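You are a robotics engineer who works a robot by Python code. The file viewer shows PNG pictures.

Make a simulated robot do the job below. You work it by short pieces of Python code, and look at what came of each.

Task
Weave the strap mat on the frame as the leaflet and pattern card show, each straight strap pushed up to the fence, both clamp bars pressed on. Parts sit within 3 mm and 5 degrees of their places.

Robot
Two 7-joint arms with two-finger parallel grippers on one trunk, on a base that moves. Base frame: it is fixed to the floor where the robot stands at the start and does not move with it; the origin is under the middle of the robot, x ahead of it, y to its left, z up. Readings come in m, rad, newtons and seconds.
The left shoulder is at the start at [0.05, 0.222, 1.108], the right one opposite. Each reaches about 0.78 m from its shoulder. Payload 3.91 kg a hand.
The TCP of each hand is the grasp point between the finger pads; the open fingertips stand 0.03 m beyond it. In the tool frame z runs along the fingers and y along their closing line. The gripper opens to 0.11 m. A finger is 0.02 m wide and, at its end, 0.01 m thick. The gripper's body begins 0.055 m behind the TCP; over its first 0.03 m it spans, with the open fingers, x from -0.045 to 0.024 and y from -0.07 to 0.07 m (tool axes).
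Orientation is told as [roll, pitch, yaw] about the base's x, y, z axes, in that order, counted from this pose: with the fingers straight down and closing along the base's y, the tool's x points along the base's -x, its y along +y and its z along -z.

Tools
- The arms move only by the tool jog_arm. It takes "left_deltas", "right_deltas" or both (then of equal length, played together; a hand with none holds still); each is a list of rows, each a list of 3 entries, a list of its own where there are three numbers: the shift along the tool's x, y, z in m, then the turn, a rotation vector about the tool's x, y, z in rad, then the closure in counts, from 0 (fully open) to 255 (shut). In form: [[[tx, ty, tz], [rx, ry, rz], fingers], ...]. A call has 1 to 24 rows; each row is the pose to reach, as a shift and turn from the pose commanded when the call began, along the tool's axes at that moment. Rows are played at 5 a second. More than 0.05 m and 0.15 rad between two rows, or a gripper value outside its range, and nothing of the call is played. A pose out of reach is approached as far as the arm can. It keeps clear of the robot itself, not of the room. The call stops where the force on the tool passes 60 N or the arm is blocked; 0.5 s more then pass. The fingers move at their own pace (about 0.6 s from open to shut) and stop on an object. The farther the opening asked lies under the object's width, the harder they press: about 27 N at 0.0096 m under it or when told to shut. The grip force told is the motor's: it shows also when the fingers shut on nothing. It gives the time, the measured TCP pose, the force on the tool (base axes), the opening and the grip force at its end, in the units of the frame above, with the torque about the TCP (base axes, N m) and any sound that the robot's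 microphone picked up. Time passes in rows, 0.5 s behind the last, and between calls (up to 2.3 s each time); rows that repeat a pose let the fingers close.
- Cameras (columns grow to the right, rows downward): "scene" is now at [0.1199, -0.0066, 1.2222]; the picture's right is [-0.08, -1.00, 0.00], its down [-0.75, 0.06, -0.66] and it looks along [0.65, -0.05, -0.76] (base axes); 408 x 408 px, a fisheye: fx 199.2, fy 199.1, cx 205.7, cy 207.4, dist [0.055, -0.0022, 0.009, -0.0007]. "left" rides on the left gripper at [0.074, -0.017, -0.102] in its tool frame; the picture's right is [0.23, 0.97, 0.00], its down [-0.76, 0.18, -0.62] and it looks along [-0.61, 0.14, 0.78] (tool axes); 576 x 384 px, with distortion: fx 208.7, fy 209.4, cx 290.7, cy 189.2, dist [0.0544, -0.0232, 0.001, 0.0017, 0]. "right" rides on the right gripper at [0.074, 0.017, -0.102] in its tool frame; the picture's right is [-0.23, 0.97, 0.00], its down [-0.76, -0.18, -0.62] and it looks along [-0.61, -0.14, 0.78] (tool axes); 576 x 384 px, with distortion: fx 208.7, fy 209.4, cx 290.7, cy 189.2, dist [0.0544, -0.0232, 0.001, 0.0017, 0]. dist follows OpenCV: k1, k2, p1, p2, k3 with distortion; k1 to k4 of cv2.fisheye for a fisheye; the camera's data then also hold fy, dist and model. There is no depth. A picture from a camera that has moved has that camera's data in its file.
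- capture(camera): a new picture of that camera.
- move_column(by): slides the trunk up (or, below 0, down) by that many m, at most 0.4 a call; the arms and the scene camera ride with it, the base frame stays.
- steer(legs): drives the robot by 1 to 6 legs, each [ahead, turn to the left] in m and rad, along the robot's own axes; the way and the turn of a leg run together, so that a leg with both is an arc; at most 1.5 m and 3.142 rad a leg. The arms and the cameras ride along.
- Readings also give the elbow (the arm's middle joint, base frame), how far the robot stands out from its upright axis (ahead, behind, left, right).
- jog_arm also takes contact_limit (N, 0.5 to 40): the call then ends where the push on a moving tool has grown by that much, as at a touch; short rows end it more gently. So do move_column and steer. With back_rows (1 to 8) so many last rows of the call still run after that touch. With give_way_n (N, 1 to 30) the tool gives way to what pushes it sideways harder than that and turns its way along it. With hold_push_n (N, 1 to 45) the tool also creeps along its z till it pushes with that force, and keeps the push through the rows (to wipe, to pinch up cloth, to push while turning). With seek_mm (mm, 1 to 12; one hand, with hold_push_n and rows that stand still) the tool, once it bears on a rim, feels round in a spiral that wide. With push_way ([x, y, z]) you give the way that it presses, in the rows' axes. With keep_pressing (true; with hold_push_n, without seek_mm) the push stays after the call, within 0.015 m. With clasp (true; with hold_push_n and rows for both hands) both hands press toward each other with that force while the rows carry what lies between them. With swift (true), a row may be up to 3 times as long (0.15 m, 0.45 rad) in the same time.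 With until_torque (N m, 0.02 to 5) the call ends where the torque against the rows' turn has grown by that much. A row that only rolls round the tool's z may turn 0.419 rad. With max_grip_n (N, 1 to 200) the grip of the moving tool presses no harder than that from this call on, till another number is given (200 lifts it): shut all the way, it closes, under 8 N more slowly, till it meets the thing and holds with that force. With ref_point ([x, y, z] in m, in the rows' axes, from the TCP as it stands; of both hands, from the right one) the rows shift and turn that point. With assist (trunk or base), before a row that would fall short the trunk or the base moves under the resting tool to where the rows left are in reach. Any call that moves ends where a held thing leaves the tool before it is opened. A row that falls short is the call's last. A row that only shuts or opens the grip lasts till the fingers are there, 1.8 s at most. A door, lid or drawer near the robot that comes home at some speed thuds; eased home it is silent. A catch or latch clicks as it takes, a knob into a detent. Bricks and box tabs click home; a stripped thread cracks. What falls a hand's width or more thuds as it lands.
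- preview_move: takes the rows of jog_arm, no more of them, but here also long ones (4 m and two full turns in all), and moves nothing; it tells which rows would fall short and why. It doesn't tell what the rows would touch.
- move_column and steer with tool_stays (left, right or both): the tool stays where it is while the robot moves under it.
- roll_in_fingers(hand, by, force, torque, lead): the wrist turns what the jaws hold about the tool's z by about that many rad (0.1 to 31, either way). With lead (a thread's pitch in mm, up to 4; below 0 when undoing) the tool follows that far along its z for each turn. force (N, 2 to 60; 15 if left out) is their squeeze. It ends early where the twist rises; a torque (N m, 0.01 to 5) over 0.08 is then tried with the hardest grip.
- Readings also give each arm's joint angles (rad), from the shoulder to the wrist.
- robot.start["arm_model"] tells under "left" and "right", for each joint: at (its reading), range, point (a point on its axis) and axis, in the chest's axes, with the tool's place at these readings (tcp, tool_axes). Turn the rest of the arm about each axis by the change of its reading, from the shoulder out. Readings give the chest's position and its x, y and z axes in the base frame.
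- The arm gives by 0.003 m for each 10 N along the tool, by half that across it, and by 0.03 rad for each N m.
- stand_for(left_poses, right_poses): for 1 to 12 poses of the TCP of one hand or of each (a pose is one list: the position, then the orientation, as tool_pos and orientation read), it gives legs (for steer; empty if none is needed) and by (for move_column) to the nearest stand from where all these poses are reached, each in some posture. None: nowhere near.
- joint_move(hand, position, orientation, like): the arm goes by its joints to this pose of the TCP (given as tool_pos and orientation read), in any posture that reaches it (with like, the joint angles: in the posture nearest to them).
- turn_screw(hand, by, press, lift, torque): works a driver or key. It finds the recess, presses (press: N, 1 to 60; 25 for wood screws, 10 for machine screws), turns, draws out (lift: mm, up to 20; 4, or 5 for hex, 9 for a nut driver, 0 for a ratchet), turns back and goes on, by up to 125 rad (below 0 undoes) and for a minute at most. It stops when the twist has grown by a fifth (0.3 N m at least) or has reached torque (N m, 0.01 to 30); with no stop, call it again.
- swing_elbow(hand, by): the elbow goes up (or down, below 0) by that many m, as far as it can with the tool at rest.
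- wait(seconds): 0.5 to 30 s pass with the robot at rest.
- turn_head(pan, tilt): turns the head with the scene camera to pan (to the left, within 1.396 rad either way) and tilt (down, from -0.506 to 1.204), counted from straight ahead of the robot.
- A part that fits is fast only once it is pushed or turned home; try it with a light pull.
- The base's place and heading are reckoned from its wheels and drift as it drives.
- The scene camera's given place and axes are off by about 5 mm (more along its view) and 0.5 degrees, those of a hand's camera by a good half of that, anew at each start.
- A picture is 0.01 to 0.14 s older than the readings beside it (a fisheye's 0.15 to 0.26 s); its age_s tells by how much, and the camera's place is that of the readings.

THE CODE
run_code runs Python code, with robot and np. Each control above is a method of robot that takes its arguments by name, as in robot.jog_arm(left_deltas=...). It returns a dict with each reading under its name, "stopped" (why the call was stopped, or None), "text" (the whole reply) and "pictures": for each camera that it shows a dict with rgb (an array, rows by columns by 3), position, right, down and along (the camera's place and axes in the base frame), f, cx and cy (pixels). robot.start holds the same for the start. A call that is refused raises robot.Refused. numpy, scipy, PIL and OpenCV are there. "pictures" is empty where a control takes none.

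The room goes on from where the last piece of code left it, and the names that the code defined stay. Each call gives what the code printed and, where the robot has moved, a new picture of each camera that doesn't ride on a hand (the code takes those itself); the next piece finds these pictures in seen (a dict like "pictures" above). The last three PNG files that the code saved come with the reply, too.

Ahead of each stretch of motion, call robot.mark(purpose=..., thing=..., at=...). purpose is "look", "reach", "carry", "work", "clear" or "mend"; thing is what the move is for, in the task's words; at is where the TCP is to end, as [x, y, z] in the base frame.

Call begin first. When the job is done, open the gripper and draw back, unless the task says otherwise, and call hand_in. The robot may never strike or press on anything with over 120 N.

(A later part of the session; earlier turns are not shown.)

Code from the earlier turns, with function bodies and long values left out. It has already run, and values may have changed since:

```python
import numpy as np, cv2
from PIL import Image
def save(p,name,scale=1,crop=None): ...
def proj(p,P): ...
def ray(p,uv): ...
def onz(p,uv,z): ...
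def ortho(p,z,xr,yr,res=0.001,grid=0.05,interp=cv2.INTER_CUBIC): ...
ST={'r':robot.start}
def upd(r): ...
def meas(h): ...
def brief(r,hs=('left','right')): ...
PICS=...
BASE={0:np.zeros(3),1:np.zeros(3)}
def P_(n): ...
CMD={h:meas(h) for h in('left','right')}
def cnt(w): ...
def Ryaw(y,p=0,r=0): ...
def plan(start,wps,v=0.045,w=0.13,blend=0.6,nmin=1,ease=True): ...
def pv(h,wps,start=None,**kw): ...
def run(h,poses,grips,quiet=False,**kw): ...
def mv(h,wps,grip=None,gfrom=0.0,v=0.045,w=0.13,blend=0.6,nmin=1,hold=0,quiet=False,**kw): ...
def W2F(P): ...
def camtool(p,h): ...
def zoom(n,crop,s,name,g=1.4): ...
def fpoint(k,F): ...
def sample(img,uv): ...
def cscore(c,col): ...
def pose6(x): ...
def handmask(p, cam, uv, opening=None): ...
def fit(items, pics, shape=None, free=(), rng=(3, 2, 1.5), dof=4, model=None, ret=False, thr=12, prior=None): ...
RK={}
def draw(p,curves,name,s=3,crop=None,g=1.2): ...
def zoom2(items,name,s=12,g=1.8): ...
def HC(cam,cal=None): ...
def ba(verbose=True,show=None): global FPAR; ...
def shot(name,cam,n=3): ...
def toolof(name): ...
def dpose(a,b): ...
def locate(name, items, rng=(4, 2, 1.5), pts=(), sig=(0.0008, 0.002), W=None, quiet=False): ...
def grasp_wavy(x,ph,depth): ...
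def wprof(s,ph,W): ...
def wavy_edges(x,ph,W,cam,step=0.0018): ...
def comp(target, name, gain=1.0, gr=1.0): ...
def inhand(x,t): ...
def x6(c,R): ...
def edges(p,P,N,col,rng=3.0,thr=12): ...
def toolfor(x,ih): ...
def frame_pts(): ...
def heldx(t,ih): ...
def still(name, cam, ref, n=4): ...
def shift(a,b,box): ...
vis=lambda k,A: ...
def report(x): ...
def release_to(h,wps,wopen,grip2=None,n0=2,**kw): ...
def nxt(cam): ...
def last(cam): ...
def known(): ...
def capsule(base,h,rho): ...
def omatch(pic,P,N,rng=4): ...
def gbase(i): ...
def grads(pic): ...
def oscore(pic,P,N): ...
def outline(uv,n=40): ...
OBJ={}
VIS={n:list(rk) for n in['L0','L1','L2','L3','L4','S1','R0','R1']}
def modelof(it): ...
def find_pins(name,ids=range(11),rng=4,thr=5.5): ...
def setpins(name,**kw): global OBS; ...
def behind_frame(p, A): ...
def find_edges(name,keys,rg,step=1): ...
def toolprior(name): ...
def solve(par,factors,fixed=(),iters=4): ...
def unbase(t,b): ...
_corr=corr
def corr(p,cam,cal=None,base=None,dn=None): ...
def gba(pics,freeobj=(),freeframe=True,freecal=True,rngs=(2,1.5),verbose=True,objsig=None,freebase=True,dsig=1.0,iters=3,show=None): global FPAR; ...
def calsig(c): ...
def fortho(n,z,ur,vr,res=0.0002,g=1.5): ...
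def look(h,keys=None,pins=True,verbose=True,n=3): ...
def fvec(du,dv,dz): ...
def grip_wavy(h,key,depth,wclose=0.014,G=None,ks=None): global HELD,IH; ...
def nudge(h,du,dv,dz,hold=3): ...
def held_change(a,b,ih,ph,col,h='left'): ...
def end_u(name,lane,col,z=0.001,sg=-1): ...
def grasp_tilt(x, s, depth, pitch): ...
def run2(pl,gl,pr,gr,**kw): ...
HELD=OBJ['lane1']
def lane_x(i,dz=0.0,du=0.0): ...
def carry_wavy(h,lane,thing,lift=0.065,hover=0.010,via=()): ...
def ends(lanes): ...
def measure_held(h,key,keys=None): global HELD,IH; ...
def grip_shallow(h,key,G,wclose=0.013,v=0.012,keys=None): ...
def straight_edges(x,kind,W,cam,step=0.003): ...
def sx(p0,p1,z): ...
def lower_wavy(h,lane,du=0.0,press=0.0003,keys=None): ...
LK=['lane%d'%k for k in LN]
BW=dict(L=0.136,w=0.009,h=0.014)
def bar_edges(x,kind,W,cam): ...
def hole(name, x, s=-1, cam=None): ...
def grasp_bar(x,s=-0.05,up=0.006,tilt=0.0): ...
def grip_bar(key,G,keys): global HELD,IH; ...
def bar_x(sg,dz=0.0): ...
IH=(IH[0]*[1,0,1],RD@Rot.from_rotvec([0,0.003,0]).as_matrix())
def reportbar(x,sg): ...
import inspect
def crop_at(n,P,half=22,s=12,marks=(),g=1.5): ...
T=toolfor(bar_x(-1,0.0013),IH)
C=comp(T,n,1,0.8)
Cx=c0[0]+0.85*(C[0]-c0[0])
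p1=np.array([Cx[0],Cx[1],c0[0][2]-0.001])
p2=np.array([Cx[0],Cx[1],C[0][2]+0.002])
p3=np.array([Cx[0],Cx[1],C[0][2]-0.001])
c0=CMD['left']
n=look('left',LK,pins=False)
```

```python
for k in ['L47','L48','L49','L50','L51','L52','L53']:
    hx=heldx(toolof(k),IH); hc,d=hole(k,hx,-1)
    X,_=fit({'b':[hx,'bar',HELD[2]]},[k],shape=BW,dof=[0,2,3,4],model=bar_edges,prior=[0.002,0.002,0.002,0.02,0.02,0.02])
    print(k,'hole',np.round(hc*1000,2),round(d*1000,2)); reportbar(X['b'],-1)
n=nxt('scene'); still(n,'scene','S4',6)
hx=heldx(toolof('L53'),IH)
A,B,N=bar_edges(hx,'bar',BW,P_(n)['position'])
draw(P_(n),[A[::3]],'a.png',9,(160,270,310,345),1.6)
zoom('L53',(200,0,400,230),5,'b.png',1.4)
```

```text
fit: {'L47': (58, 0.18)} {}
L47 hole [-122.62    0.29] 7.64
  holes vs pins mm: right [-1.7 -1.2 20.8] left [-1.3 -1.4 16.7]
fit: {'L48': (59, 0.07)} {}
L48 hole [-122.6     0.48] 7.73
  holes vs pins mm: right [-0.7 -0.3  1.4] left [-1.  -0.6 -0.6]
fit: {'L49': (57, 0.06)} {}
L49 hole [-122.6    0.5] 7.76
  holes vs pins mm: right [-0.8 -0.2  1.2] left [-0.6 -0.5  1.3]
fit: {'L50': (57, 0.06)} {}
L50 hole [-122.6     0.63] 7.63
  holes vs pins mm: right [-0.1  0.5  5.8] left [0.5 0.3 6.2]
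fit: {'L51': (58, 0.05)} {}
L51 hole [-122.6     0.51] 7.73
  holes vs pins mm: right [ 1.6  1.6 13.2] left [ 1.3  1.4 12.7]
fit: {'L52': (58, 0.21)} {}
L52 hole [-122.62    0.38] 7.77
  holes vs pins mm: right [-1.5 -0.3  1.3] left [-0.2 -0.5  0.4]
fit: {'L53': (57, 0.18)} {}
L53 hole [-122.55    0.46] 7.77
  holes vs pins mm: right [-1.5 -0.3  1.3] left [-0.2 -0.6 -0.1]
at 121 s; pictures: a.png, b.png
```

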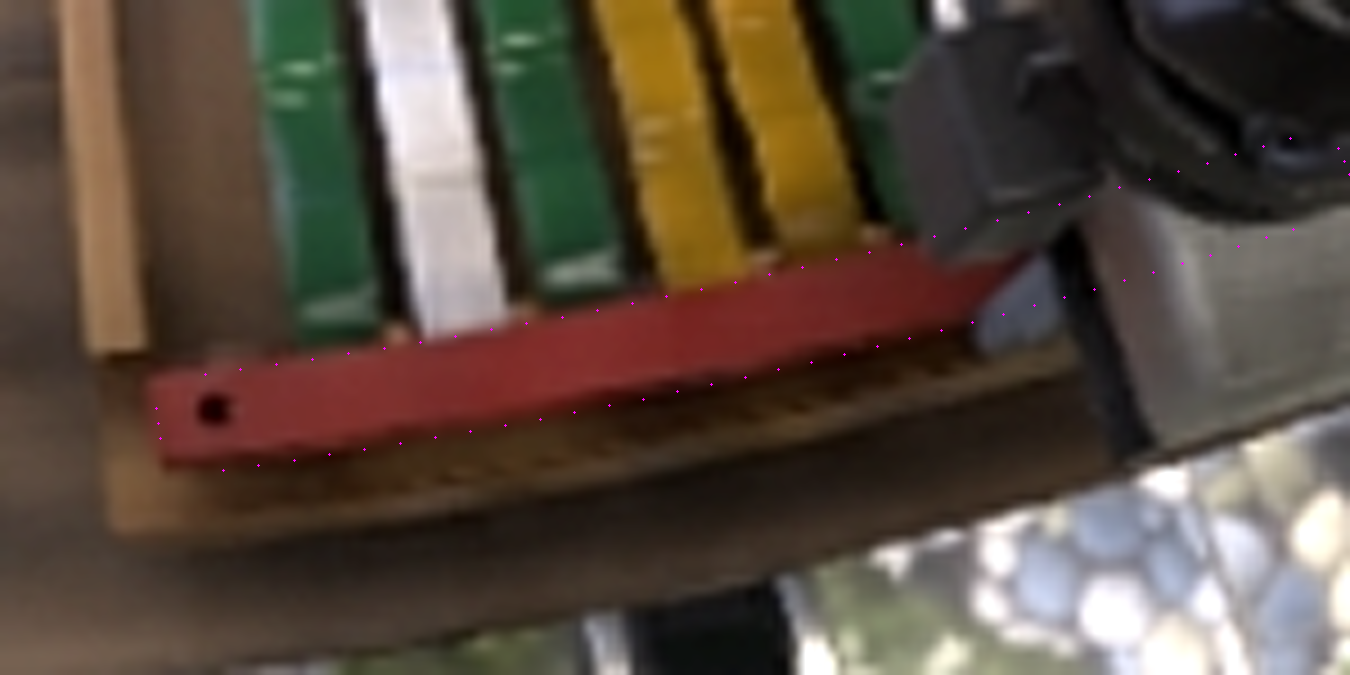

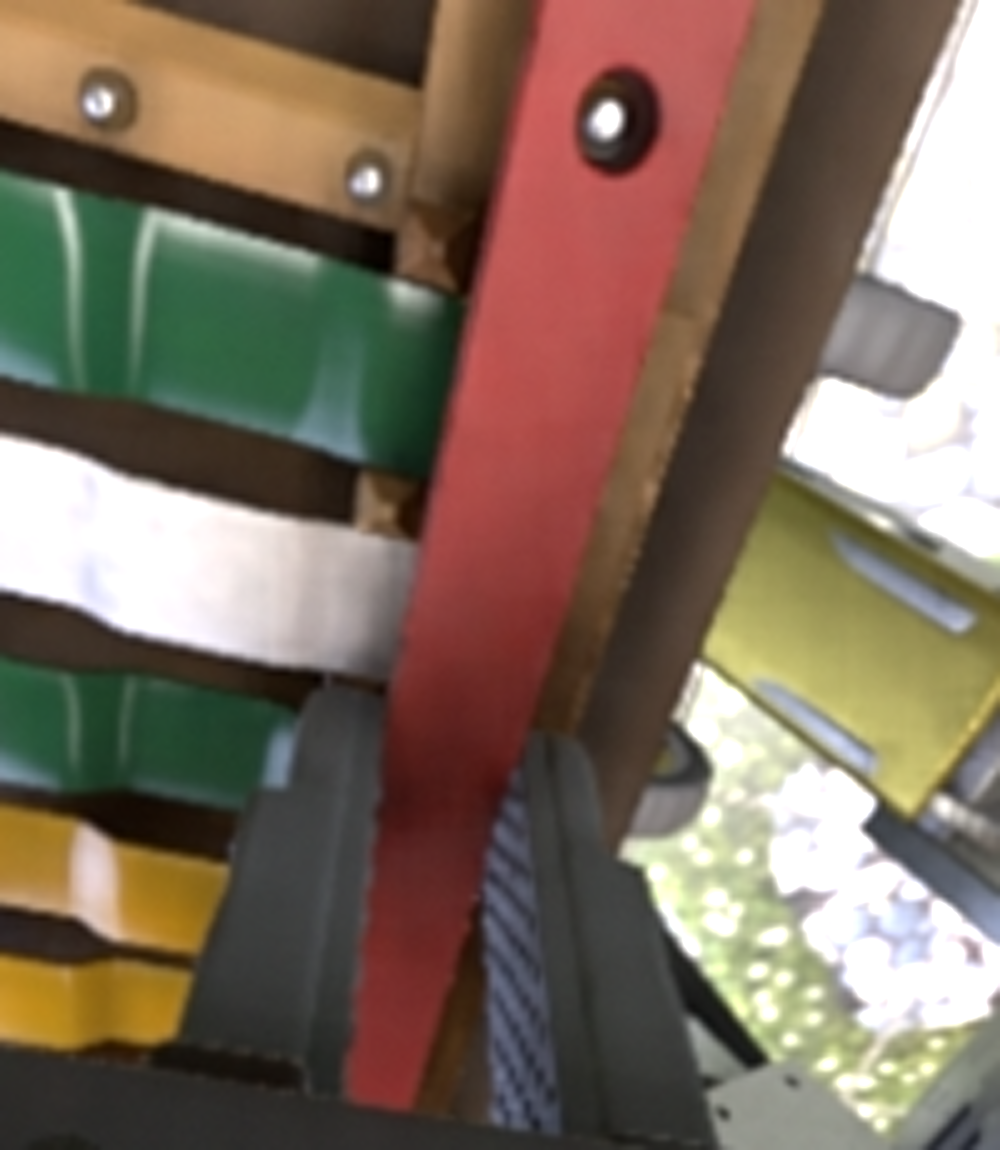

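```python
OBJ['fbar']=[bar_x(-1,-0.0004),'bar',HELD[2]]; OBJ.pop('held',None)
print(ST['r']['text']); print({k:np.round(v[0],4) for k,v in OBJ.items() if not k.startswith('lane')}, RK)
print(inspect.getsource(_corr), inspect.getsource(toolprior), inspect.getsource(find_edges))
c0=CMD['left']
wps=[(c0[0]+[0,0,0.025],c0[1],0.02),(c0[0]+[0.01,0.02,0.06],Ryaw(1.45)),(np.array([0.52,0.05,0.94]),Ryaw(0.6)),(np.array([0.62,0.20,0.94]),Ryaw(-0.3))]
pv('left',[(w[0],w[1]) for w in wps])
```

```text
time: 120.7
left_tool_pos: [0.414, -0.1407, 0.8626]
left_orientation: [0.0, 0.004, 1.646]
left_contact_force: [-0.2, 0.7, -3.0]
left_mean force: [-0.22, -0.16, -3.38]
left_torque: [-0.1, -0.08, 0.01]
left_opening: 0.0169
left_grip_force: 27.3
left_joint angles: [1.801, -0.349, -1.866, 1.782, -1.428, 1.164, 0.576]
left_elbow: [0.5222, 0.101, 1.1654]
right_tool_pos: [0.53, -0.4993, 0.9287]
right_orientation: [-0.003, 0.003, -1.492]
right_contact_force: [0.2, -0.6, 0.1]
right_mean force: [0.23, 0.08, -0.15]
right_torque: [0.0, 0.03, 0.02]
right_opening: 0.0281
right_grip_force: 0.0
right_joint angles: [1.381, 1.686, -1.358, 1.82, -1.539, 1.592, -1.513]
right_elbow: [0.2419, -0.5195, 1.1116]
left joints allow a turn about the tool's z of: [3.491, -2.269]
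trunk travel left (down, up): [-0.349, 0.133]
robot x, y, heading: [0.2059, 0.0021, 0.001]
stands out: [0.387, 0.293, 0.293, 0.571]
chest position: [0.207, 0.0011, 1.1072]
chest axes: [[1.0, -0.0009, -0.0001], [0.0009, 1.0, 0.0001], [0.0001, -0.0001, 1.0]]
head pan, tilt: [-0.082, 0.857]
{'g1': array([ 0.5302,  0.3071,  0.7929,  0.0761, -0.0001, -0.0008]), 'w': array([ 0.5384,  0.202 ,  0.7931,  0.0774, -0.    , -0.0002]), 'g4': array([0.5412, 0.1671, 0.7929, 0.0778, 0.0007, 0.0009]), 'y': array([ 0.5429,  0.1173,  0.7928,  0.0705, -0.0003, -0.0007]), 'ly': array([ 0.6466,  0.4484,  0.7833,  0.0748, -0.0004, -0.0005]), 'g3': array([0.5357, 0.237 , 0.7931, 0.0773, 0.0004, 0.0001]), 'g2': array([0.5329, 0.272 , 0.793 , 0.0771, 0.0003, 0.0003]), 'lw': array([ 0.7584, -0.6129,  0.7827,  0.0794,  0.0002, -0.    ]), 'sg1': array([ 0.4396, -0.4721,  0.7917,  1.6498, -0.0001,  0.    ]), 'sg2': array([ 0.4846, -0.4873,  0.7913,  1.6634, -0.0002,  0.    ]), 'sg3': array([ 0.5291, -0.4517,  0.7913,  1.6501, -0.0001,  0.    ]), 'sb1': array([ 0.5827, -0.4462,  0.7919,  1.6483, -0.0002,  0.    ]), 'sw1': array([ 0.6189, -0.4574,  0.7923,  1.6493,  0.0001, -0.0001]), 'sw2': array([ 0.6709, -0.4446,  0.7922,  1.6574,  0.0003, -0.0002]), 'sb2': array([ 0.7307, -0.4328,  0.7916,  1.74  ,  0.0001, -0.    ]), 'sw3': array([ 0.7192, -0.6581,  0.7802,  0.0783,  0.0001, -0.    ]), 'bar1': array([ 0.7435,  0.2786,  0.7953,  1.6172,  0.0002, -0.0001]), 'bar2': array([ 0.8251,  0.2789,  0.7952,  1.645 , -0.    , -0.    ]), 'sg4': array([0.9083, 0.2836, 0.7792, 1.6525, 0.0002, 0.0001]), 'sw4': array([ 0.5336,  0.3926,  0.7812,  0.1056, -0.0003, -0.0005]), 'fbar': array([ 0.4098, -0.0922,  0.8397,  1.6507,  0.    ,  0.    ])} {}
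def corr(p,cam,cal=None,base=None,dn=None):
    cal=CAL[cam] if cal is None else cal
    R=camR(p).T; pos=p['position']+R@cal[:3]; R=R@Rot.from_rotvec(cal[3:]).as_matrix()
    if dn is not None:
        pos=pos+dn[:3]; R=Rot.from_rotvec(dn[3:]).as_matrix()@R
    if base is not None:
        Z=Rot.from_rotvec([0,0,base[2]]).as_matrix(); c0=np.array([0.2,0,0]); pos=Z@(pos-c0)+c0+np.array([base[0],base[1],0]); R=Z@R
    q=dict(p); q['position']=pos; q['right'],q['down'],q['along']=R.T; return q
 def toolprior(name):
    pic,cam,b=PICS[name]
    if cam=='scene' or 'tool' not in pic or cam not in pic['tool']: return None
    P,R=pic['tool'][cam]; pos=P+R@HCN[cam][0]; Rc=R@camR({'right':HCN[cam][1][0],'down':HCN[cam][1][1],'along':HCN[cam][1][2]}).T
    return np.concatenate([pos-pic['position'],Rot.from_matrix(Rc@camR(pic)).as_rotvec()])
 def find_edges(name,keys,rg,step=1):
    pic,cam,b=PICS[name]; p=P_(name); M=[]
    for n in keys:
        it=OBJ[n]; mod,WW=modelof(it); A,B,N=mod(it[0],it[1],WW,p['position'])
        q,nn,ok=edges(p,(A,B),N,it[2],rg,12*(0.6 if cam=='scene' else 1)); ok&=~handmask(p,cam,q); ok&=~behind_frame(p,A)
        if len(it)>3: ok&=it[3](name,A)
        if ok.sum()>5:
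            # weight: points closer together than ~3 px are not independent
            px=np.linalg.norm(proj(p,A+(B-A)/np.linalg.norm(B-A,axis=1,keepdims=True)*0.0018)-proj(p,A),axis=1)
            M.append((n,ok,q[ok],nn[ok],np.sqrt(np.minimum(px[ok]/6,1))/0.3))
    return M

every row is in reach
at 121 s; pictures: scene
```

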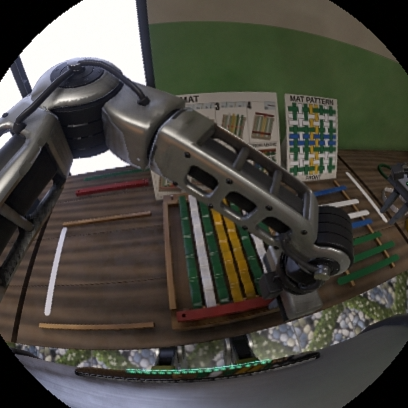

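```python
c0=CMD['left']
robot.mark(purpose='clear',thing='front clamp bar',at=list(map(float,c0[0]+[0,0,0.03])))
wps=[(c0[0]+[0,0,0.025],c0[1],0.02),(c0[0]+[0.012,0.02,0.06],Ryaw(1.45)),(np.array([0.56,0.09,0.94]),Ryaw(0.4)),(np.array([0.70,0.29,0.92]),Ryaw(-0.75))]
poses=plan(c0,wps)
r=run('left',[c0]*2+poses[:3],[cnt(0.026)]*5,quiet=True)
print(r['stopped'],[l for l in r['text'].split('\n') if 'heard' in l])
robot.mark(purpose='reach',thing='back clamp bar',at=[0.8214,0.3288,0.817])
r=run('left',poses[3:],[cnt(0.034)]*len(poses[3:]))
```

```text
None []
t 126.5 stopped: None base [0.2059, 0.0021, 0.001] chest [0.2061, 0.0014, 1.108]
  left [0.6834, 0.2653, 0.9226] [0.002, 0.004, -0.608] F [-0.1, -0.3, 0.8] T [0.0, 0.0, 0.03] open 0.0341 grip 0.1 
    q [1.536, 0.901, -1.506, 1.637, -1.592, 1.611, -3.012] elbow [0.4566, 0.4434, 1.1043]
  >> left hand out of reach, approached as far as the arm can: row 17 (row 17: joint 7 at its end (1 is at the shoulder); short by 0.017 m and 0.087 rad)
  >> left joints allow a turn about the tool's z of: [0.0, -5.934]
   rows 18 err mm [-16.6 -24.7   2.6] mrad [  4.1   1.9 142. ]
at 127 s; pictures: scene
```

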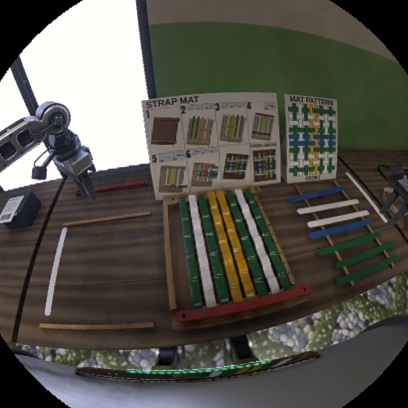

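```python
CMD['left']=meas('left')
robot.mark(purpose='reach',thing='back clamp bar',at=[0.8255,0.274,0.817])
wps=[(np.array([0.745,0.25,0.89]),Ryaw(1.645))]
mid=[(CMD['left'][0]*0.5+wps[0][0]*0.5,Ryaw(0.5))]
pv('left',mid+wps)
r=mv('left',mid+wps,w=0.145,hold=1)
n=nxt('left'); shot(n,'left',3); print(n); zoom(n,(0,0,576,384),2,'a.png',1.3)
```

```text
every row is in reach
t 130.4 stopped: None base [0.2059, 0.0021, 0.001] chest [0.2057, 0.0003, 1.1083]
  left [0.7446, 0.2505, 0.8898] [0.003, 0.005, 1.654] F [0.2, 0.2, 0.4] T [-0.01, 0.02, -0.03] open 0.0341 grip 0.2 
    q [1.466, 0.7, -1.494, 1.307, -1.646, 1.559, -0.885] elbow [0.4948, 0.4005, 1.0855]
  >> left joints allow a turn about the tool's z of: [2.094, -3.84]
   rows 18 err mm [-0.4  0.5 -0.2] mrad [-5.2  2.6  9. ]
L54
at 130 s; pictures: scene, a.png
```

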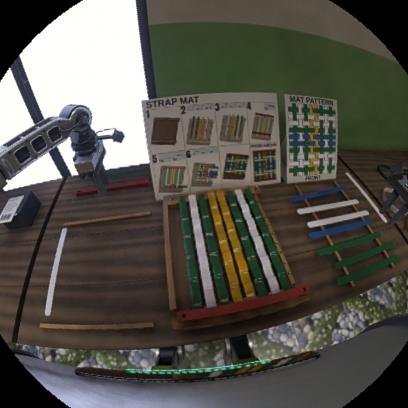

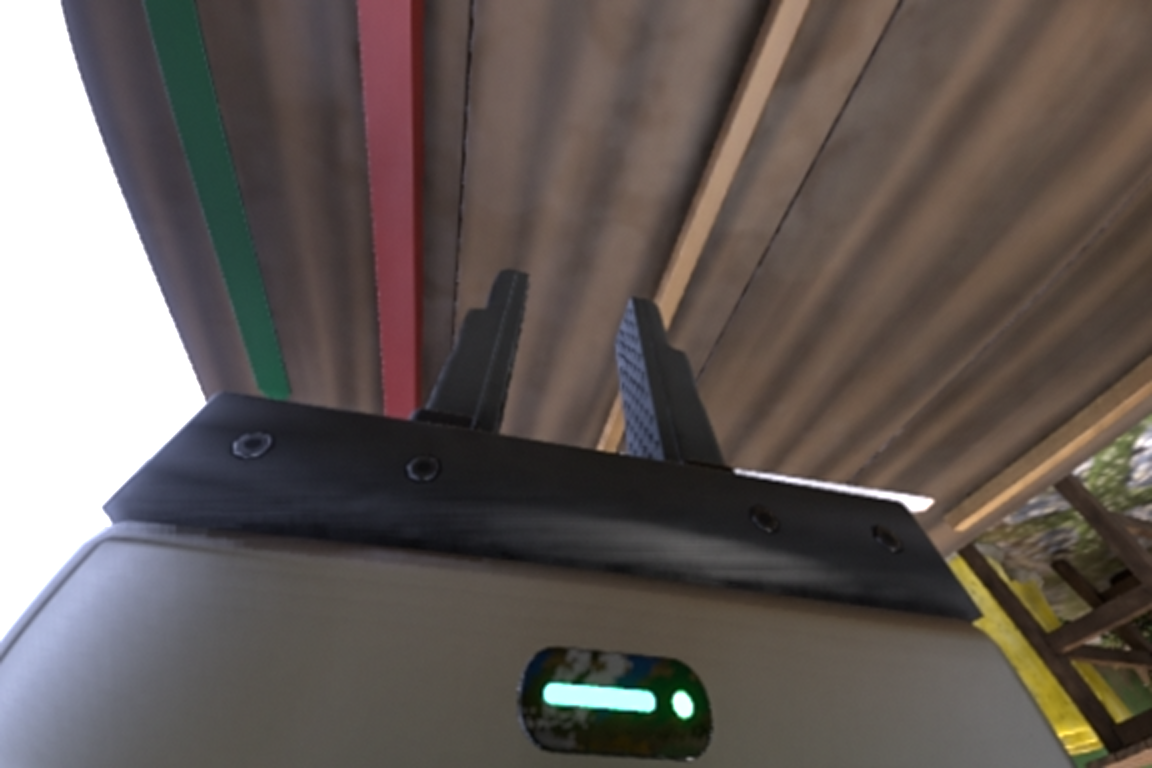

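```python
n=nxt('scene'); still(n,'scene','S4',6); SB1=n; VIS[n]=LK+['fbar']; setpins(n,rng=3) if False else None
gba([n],['fbar'],freeframe=False,freecal=False,freebase=False,objsig={'fbar':[0.003,0.003,0.003,0.02,0.01,0.0003]}); reportbar(OBJ['fbar'][0],-1)
VIS['L54']=['bar2','sg4']; gba(['L54'],freeframe=False,freecal=False,freebase=False,rngs=(4,2,1.5))
robot.mark(purpose='reach',thing='back clamp bar',at=[0.8255,0.274,0.817])
r=upd(robot.steer(legs=[[0,-0.8]],tool_stays='left')); brief(r)
```

```text
S22 D [-0.3  0.   0.3  0.5 -1.1 -1.4] lane1:355/0.07 lane3:349/0.19 lane5:370/0.14 lane7:372/0.10 lane8:356/0.21 lane6:351/0.28 lane4:369/0.12 lane2:372/0.12 fbar:222/0.21
fbar [ 0.4096 -0.0915  0.8428  1.6426  0.009  -0.    ] frame [-156.8    0.7   19.3] [1562.6    9.    -0. ] sd [0.3 0.5 1.2 2.5 9.3 0.3]
  holes vs pins mm: right [-1.2  0.7  5.7] left [0.8 0.4 3.5]
L54 D [-0.3 -0.4 -0.4  0.2  1.1  0.1] bar2:122/0.08 sg4:139/0.33
     true-read [-0.6  0.3  0.   0.2  0.9 -1.3] true-cmd [-1.   0.8 -0.2 -5.   3.5  7.7] sd [0.2 0.6 0.3 1.2 1.1 0.8]
t 135.7 stopped: stopped in leg 1: the robot was blocked (the scanner: something stands in the base's way); the commanded pose is now the measured one base [0.2069, -0.0008, -0.274] chest [0.2057, 0.0003, 1.1083]
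  left [0.7445, 0.2509, 0.89] [-0.004, 0.006, 1.653] F [0.8, 0.8, 0.0] T [0.03, -0.02, 0.0] open 0.0341 grip 0.0 
    q [1.412, 1.189, -1.459, 1.625, -1.63, 1.532, -0.782] elbow [0.5118, 0.4257, 1.0874]
  right [0.381, -0.5684, 0.9299] [-0.001, 0.005, -1.769] F [-0.6, 0.7, 0.6] T [0.01, 0.01, -0.01] open 0.0281 grip 0.0 
    q [1.374, 1.689, -1.36, 1.824, -1.539, 1.581, -1.513] elbow [0.0983, -0.5092, 1.1157]
  >> stops so far: 1
  >> stopped in leg 1: the robot was blocked (the scanner: something stands in the base's way); the commanded pose is now the measured one
at 136 s; pictures: scene
```

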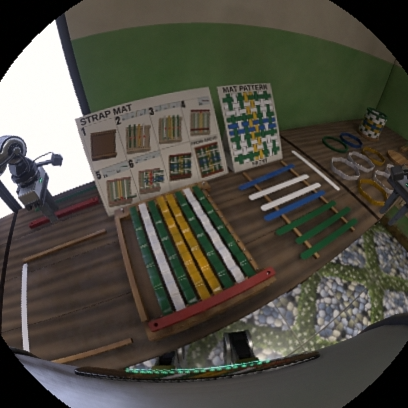

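```python
print(r['text'])
BASE[2]=np.zeros(3); CURB=2
for h in CMD: CMD[h]=meas(h)
nr=nxt('right'); shot(nr,'right',3); nl=nxt('left'); shot(nl,'left',3); ns=nxt('scene'); shot(ns,'scene',6); print(nr,nl,ns)
zoom(nr,(0,0,576,384),2,'a.png',1.4)
sp=robot.start['pictures']; 
save(np.clip(sp['scene']['rgb']*1.5,0,255).astype(np.uint8),'b.png',2.5)
save(np.vstack([np.clip(sp[c]['rgb']*1.3,0,255).astype(np.uint8) for c in('left','right')]),'c.png',1.6)
```

```text
time: 135.7
left_tool_pos: [0.7445, 0.2509, 0.89]
left_orientation: [-0.004, 0.006, 1.653]
left_contact_force: [0.8, 0.8, 0.0]
left_torque: [0.03, -0.02, 0.0]
left_opening: 0.0341
left_grip_force: 0.0
left_joint angles: [1.412, 1.189, -1.459, 1.625, -1.63, 1.532, -0.782]
left_elbow: [0.5118, 0.4257, 1.0874]
right_tool_pos: [0.381, -0.5684, 0.9299]
right_orientation: [-0.001, 0.005, -1.769]
right_contact_force: [-0.6, 0.7, 0.6]
right_torque: [0.01, 0.01, -0.01]
right_opening: 0.0281
right_grip_force: 0.0
right_joint angles: [1.374, 1.689, -1.36, 1.824, -1.539, 1.581, -1.513]
right_elbow: [0.0983, -0.5092, 1.1157]
trunk travel left (down, up): [-0.351, 0.132]
robot x, y, heading: [0.2069, -0.0008, -0.274]
stands out: [0.514, 0.293, 0.551, 0.571]
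chest position: [0.2057, 0.0003, 1.1083]
chest axes: [[0.9623, -0.2721, 0.0], [0.2721, 0.9623, 0.0], [0.0, 0.0, 1.0]]
head pan, tilt: [-0.082, 0.857]
stops so far: 1
stopped in leg 1: the robot was blocked (the scanner: something stands in the base's way); the commanded pose is now the measured one
R16 L55 S23
at 136 s; pictures: a.png, b.png, c.png
```

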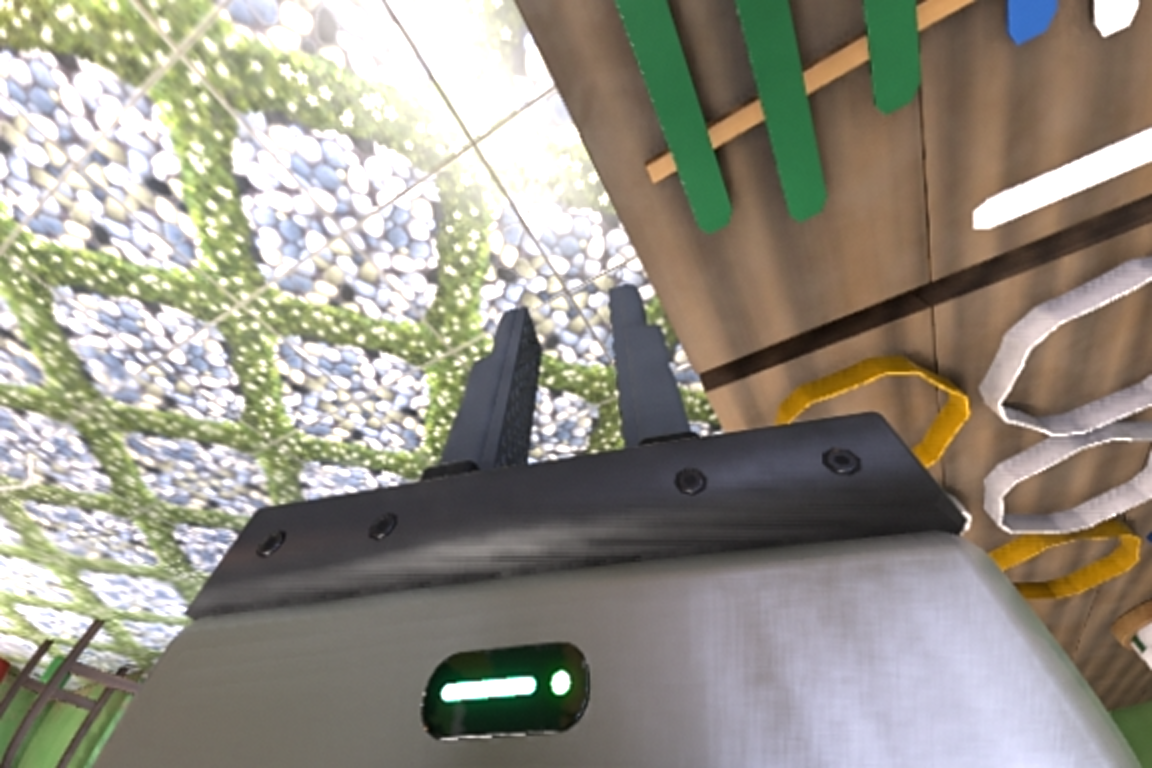

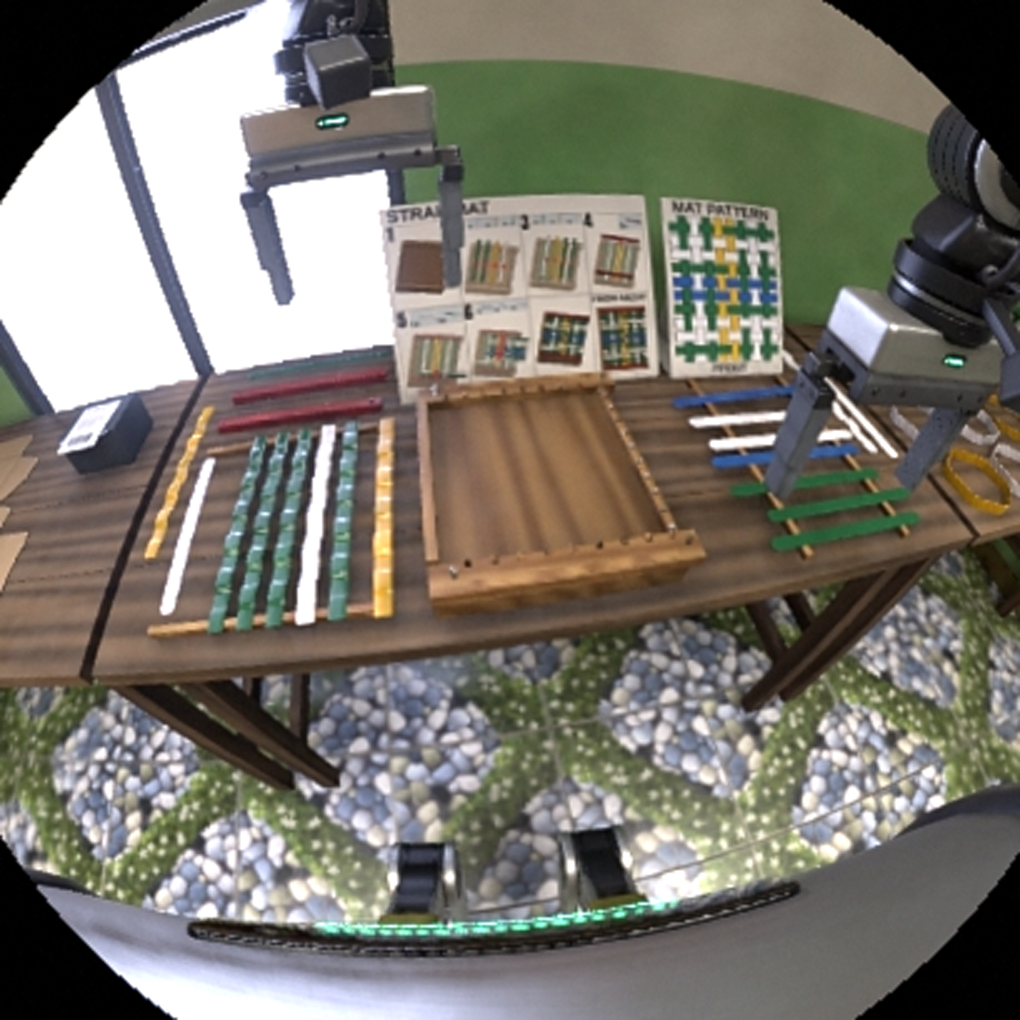

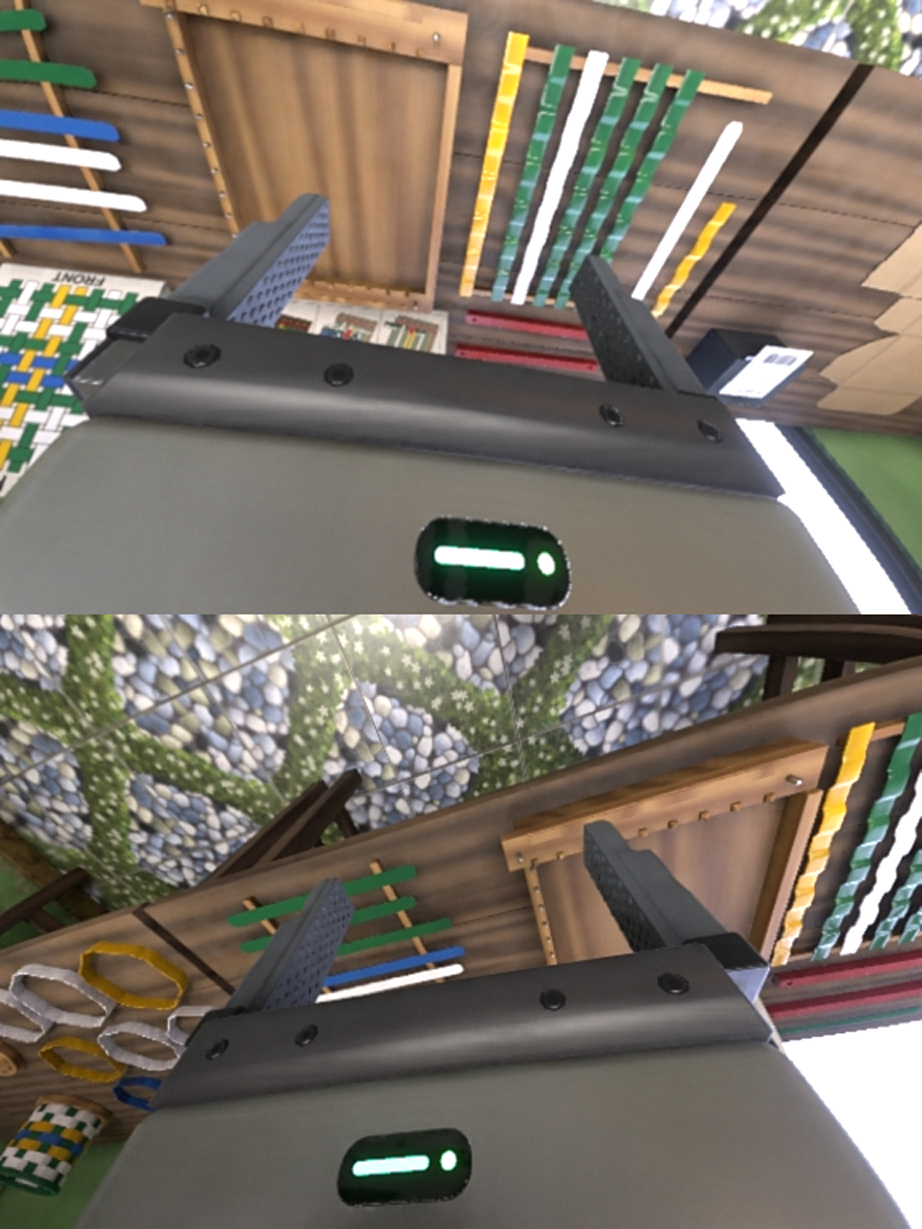

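```python
p=sp['scene']
for q in [(335,783),(290,786),(750,708),(788,698),(298,735)]:
    print(q,np.round(onz(p,np.array([q])/2.5,0.0),3))
print(robot.start['text'])
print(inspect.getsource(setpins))
```

```text
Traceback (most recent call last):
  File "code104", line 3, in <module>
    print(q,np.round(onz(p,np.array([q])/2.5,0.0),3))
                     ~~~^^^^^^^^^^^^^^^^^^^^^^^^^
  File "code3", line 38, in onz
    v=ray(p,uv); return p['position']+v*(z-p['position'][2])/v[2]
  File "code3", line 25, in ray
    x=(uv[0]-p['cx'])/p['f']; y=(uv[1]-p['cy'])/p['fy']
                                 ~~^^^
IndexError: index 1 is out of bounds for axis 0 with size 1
at 136 s; pictures: none, as the robot has not moved
```

```python
for q in [(335,783),(290,786),(750,708),(788,698),(298,735)]:
    print(q,np.round(onz(p,np.array(q)/2.5,0.0),3))
print(robot.start['text'][:2500])
```

```text
(335, 783) [0.369 0.407 0.   ]
(290, 786) [0.358 0.524 0.   ]
(750, 708) [ 0.462 -0.662  0.   ]
(788, 698) [ 0.469 -0.785  0.   ]
(298, 735) [0.492 0.517 0.   ]
time: 0.0
left_tool_pos: [0.4584, 0.0689, 1.1169]
left_orientation: [0.001, 0.001, 0.002]
left_contact_force: [0.3, -1.1, 0.1]
left_torque: [-0.02, -0.02, -0.02]
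left_opening: 0.11
left_grip_force: 0.0
left_joint angles: [2.107, 0.337, -1.698, 1.363, -1.087, 1.728, -2.108]
left_elbow: [0.2985, 0.301, 1.2522]
right_tool_pos: [0.3152, -0.2513, 1.04]
right_orientation: [-0.002, 0.0, 0.0]
right_contact_force: [1.1, 0.8, 0.7]
right_torque: [0.01, -0.01, -0.03]
right_opening: 0.1101
right_grip_force: 0.1
right_joint angles: [1.452, 1.112, -0.942, 2.231, -1.276, 2.011, -1.972]
right_elbow: [0.1974, -0.4822, 1.1033]
trunk travel left (down, up): [-0.35, 0.132]
robot x, y, heading: [0.002, 0.0012, 0.006]
stands out: [0.506, 0.293, 0.367, 0.551]
chest position: [0.0023, -0.0012, 1.1082]
chest axes: [[1.0, 0.0, 0.0], [0.0, 1.0, 0.0], [0.0, 0.0, 1.0]]
head pan, tilt: [-0.082, 0.857]
at 136 s; pictures: none, as the robot has not moved
```

```python
def vis_score(n,P):
    p=P_(n); d=(P-p['position'])@p['along']; q=proj(p,P); ok=(d>0.05)&(q[:,0]>0)&(q[:,0]<575)&(q[:,1]>0)&(q[:,1]<383)
    ok&=~handmask(p,PICS[n][1],q)
    t=(0.78-p['position'][2])/(P[:,2]-p['position'][2]); X=p['position']+(P-p['position'])*t[:,None]
    ok&=X[:,0]<0.345-0.08*X[:,1]
    return ok.mean()
g=np.array([[x,y,0.15] for x in np.arange(-0.3,0.3,0.05) for y in np.arange(0.1,0.6,0.05)])
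sc=sorted([(vis_score(n,g),n) for n in PICS if PICS[n][1]!='scene'],reverse=True); print(sc[:8])
g2=np.array([[x,y,0.7] for x in np.arange(0.1,0.33,0.03) for y in np.arange(-0.15,0.15,0.03)])
sc2=sorted([(vis_score(n,g2),n) for n in PICS if PICS[n][1]!='scene'],reverse=True); print(sc2[:8])
ims=[np.clip(PICS[n][0]['rgb']*1.2,0,255).astype(np.uint8) for _,n in sc[:2]+sc2[:2]]
save(np.vstack([np.hstack(ims[:2]),np.hstack(ims[2:])]),'a.png',1.4)
```

```text
[(np.float64(0.44166666666666665), 'L47'), (np.float64(0.425), 'L52'), (np.float64(0.425), 'L51'), (np.float64(0.425), 'L50'), (np.float64(0.425), 'L49'), (np.float64(0.425), 'L48'), (np.float64(0.4166666666666667), 'L53'), (np.float64(0.03333333333333333), 'L13')]
[(np.float64(0.5625), 'L47'), (np.float64(0.55), 'L51'), (np.float64(0.525), 'L53'), (np.float64(0.525), 'L52'), (np.float64(0.525), 'L50'), (np.float64(0.525), 'L49'), (np.float64(0.525), 'L48'), (np.float64(0.225), 'R0')]
at 136 s; pictures: a.png
```

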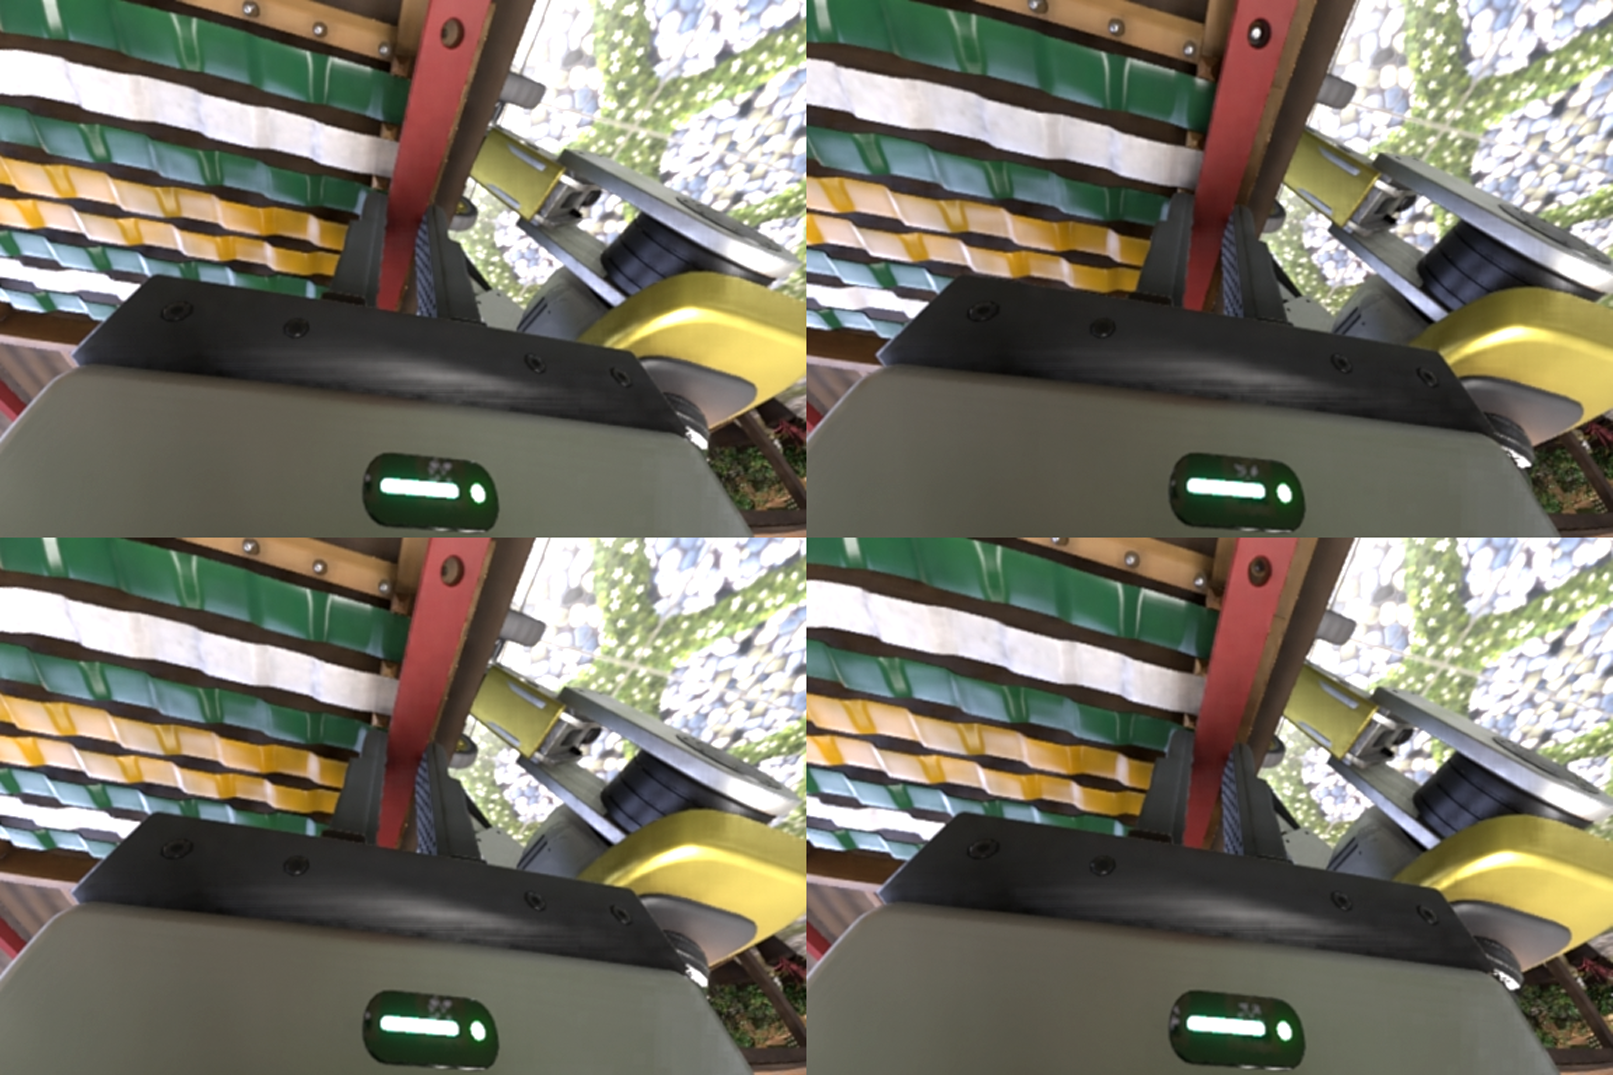

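```python
p=P_('L47'); print(p['position'])
def ony(p,uv,y):
    v=ray(p,np.array(uv,float)); return p['position']+v*(y-p['position'][1])/v[1]
# grid on planes y=-0.10 and y=0
im=cv2.resize(np.clip(PICS['L47'][0]['rgbf'][0:384,300:576]*1.2,0,255).astype(np.uint8),None,fx=3.4,fy=3.4,interpolation=cv2.INTER_CUBIC)
outs=[]
for y in(-0.09,0.0):
    a=im.copy()
    for x in np.arange(0.05,0.56,0.05):
        for z in np.arange(0.3,1.0,0.1):
            P=np.array([[x,y,z]])
            if ((P-p['position'])@p['along'])[0]<0.05: continue
            q=((proj(p,P)[0]-[300,0]+0.5)*3.4).astype(int)
            if 0<q[0]<930 and 0<q[1]<1300:
                cv2.circle(a,tuple(map(int,q)),3,(255,0,0),-1)
                if round(x*100)%10==0 or z>0.65: cv2.putText(a,'%d/%d'%(round(x*100),round(z*100)),(int(q[0])+3,int(q[1])-3),0,0.45,(255,0,0),1)
    outs.append(a)
Image.fromarray(np.hstack(outs)).save('a.png')
print(robot.start.keys())
```

```text
[ 0.4329 -0.2127  0.9833]
dict_keys(['stopped', 'text', 'time', 'left_tool_pos', 'left_orientation', 'left_contact_force', 'left_torque', 'left_opening', 'left_grip_force', 'left_joint angles', 'left_elbow', 'right_tool_pos', 'right_orientation', 'right_contact_force', 'right_torque', 'right_opening', 'right_grip_force', 'right_joint angles', 'right_elbow', 'trunk travel left (down, up)', 'robot x, y, heading', 'stands out', 'chest position', 'chest axes', 'head pan, tilt', 'pictures', 'arm_model'])
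at 136 s; pictures: a.png
```

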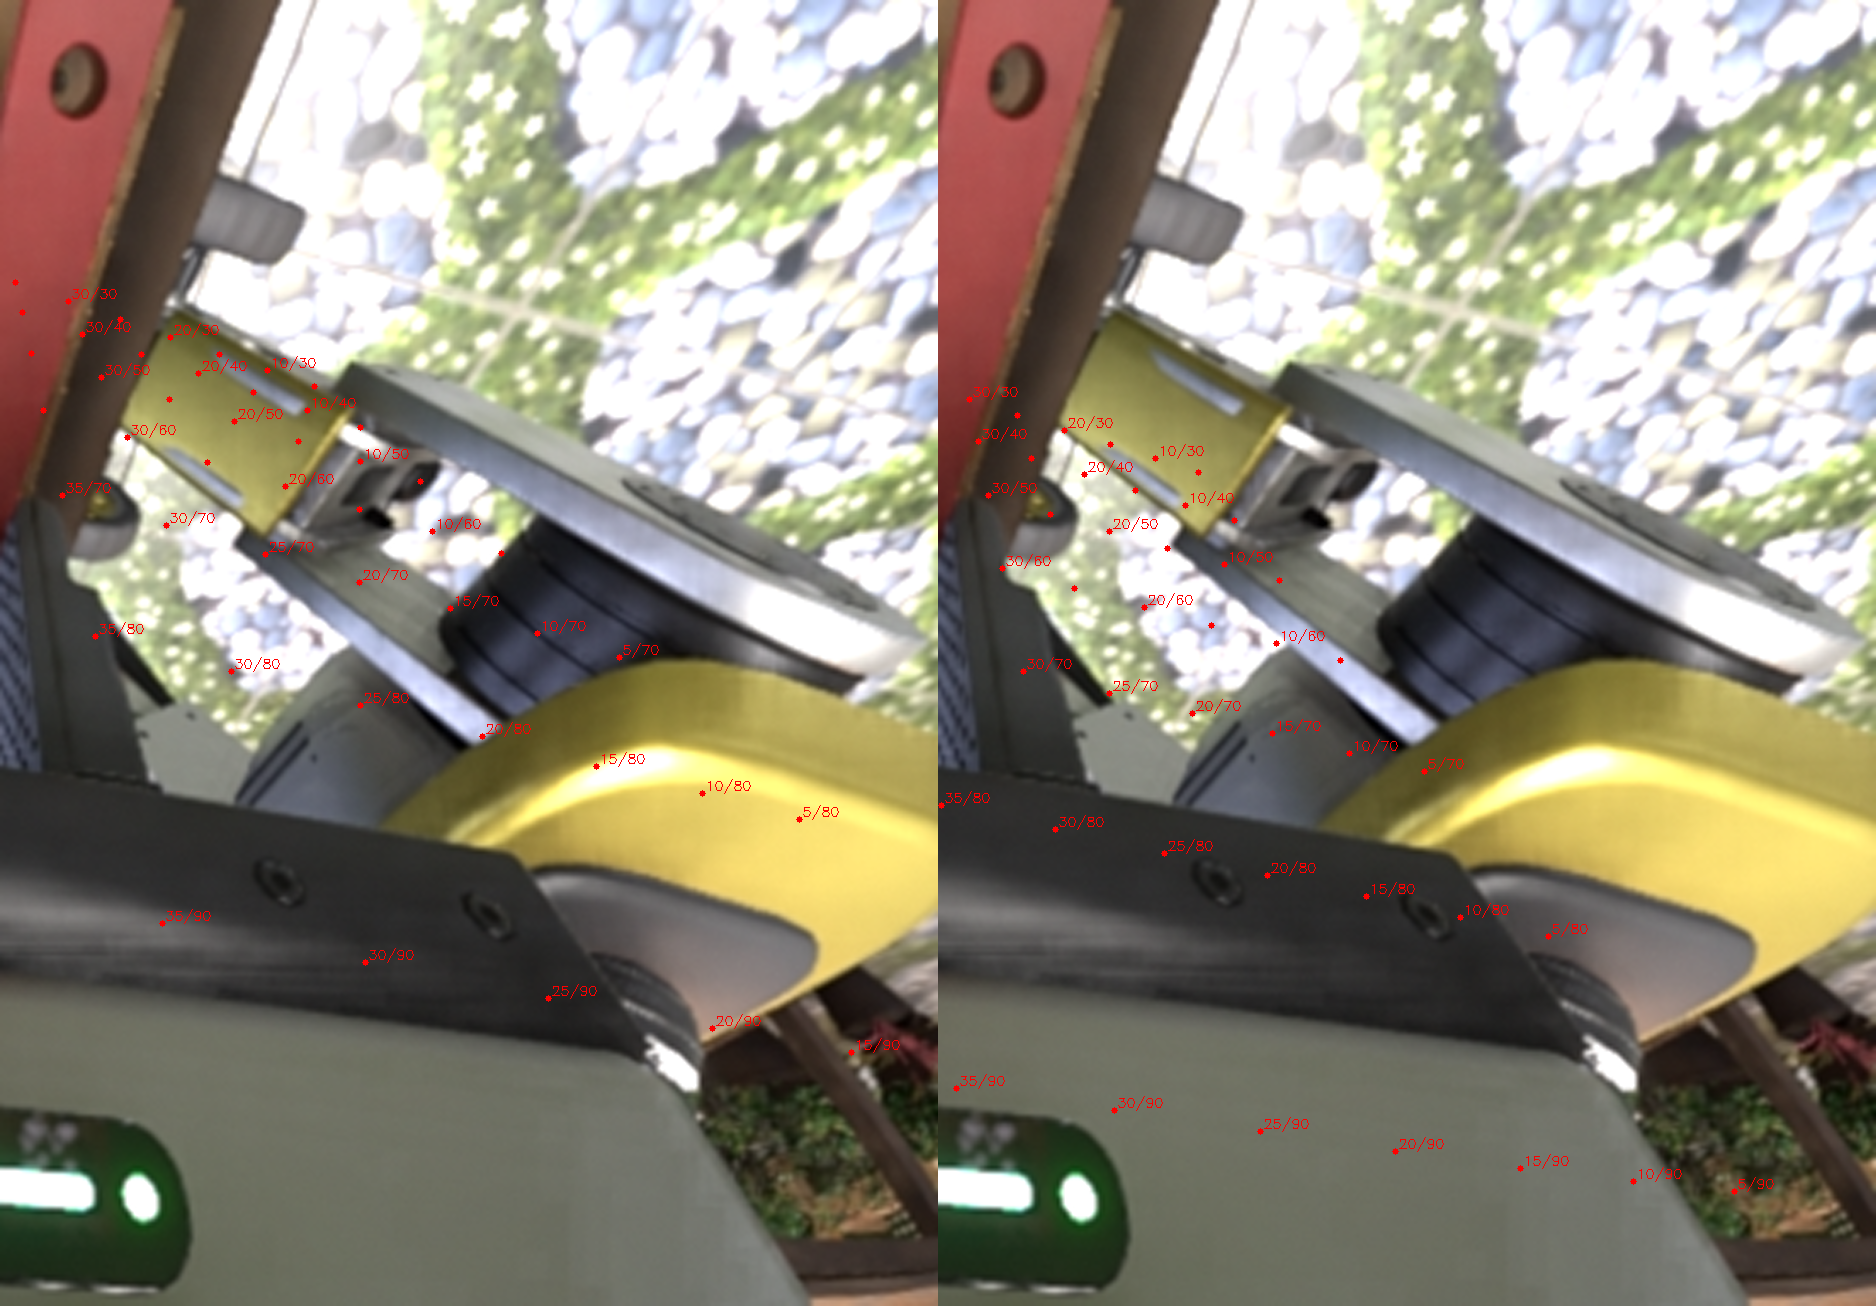

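```python
p=P_('L47')
for q in [(373.5,64.7),(331,151),(359,222),(345,200)]:
    print(q,[np.round(onz(p,np.array(q),z),3) for z in(0.0,0.07,0.2)])
a=ortho(p,0.05,(-0.6,0.6),(-0.7,0.9),0.002,0.1)
b=ortho(sp['scene'],0.0,(-0.2,1.0),(-0.7,0.9),0.002,0.1)
Image.fromarray(np.hstack([a,np.clip(b*1.5,0,255).astype(np.uint8)])).save('a.png')
zoom(ns,(0,0,408,408),3,'b.png',1.5)
print(robot.stand_for(left_poses=[[0.905,0.33,0.81,0,0,1.652],[0.49,-0.37,0.853,0,0,1.652],[0.8255,0.274,0.817,0,0,1.645]])['text'])
```

```text
(373.5, 64.7) [array([ 0.069, -0.179,  0.   ]), array([ 0.095, -0.182,  0.07 ]), array([ 0.143, -0.186,  0.2  ])]
(331, 151) [array([0.068, 0.224, 0.   ]), array([0.094, 0.193, 0.07 ]), array([0.142, 0.135, 0.2  ])]
(359, 222) [array([-0.34 ,  0.661,  0.   ]), array([-0.285,  0.599,  0.07 ]), array([-0.183,  0.483,  0.2  ])]
(345, 200) [array([-0.159,  0.51 ,  0.   ]), array([-0.117,  0.458,  0.07 ]), array([-0.038,  0.363,  0.2  ])]
legs: None
by: None
at 136 s; pictures: scene, a.png, b.png
```

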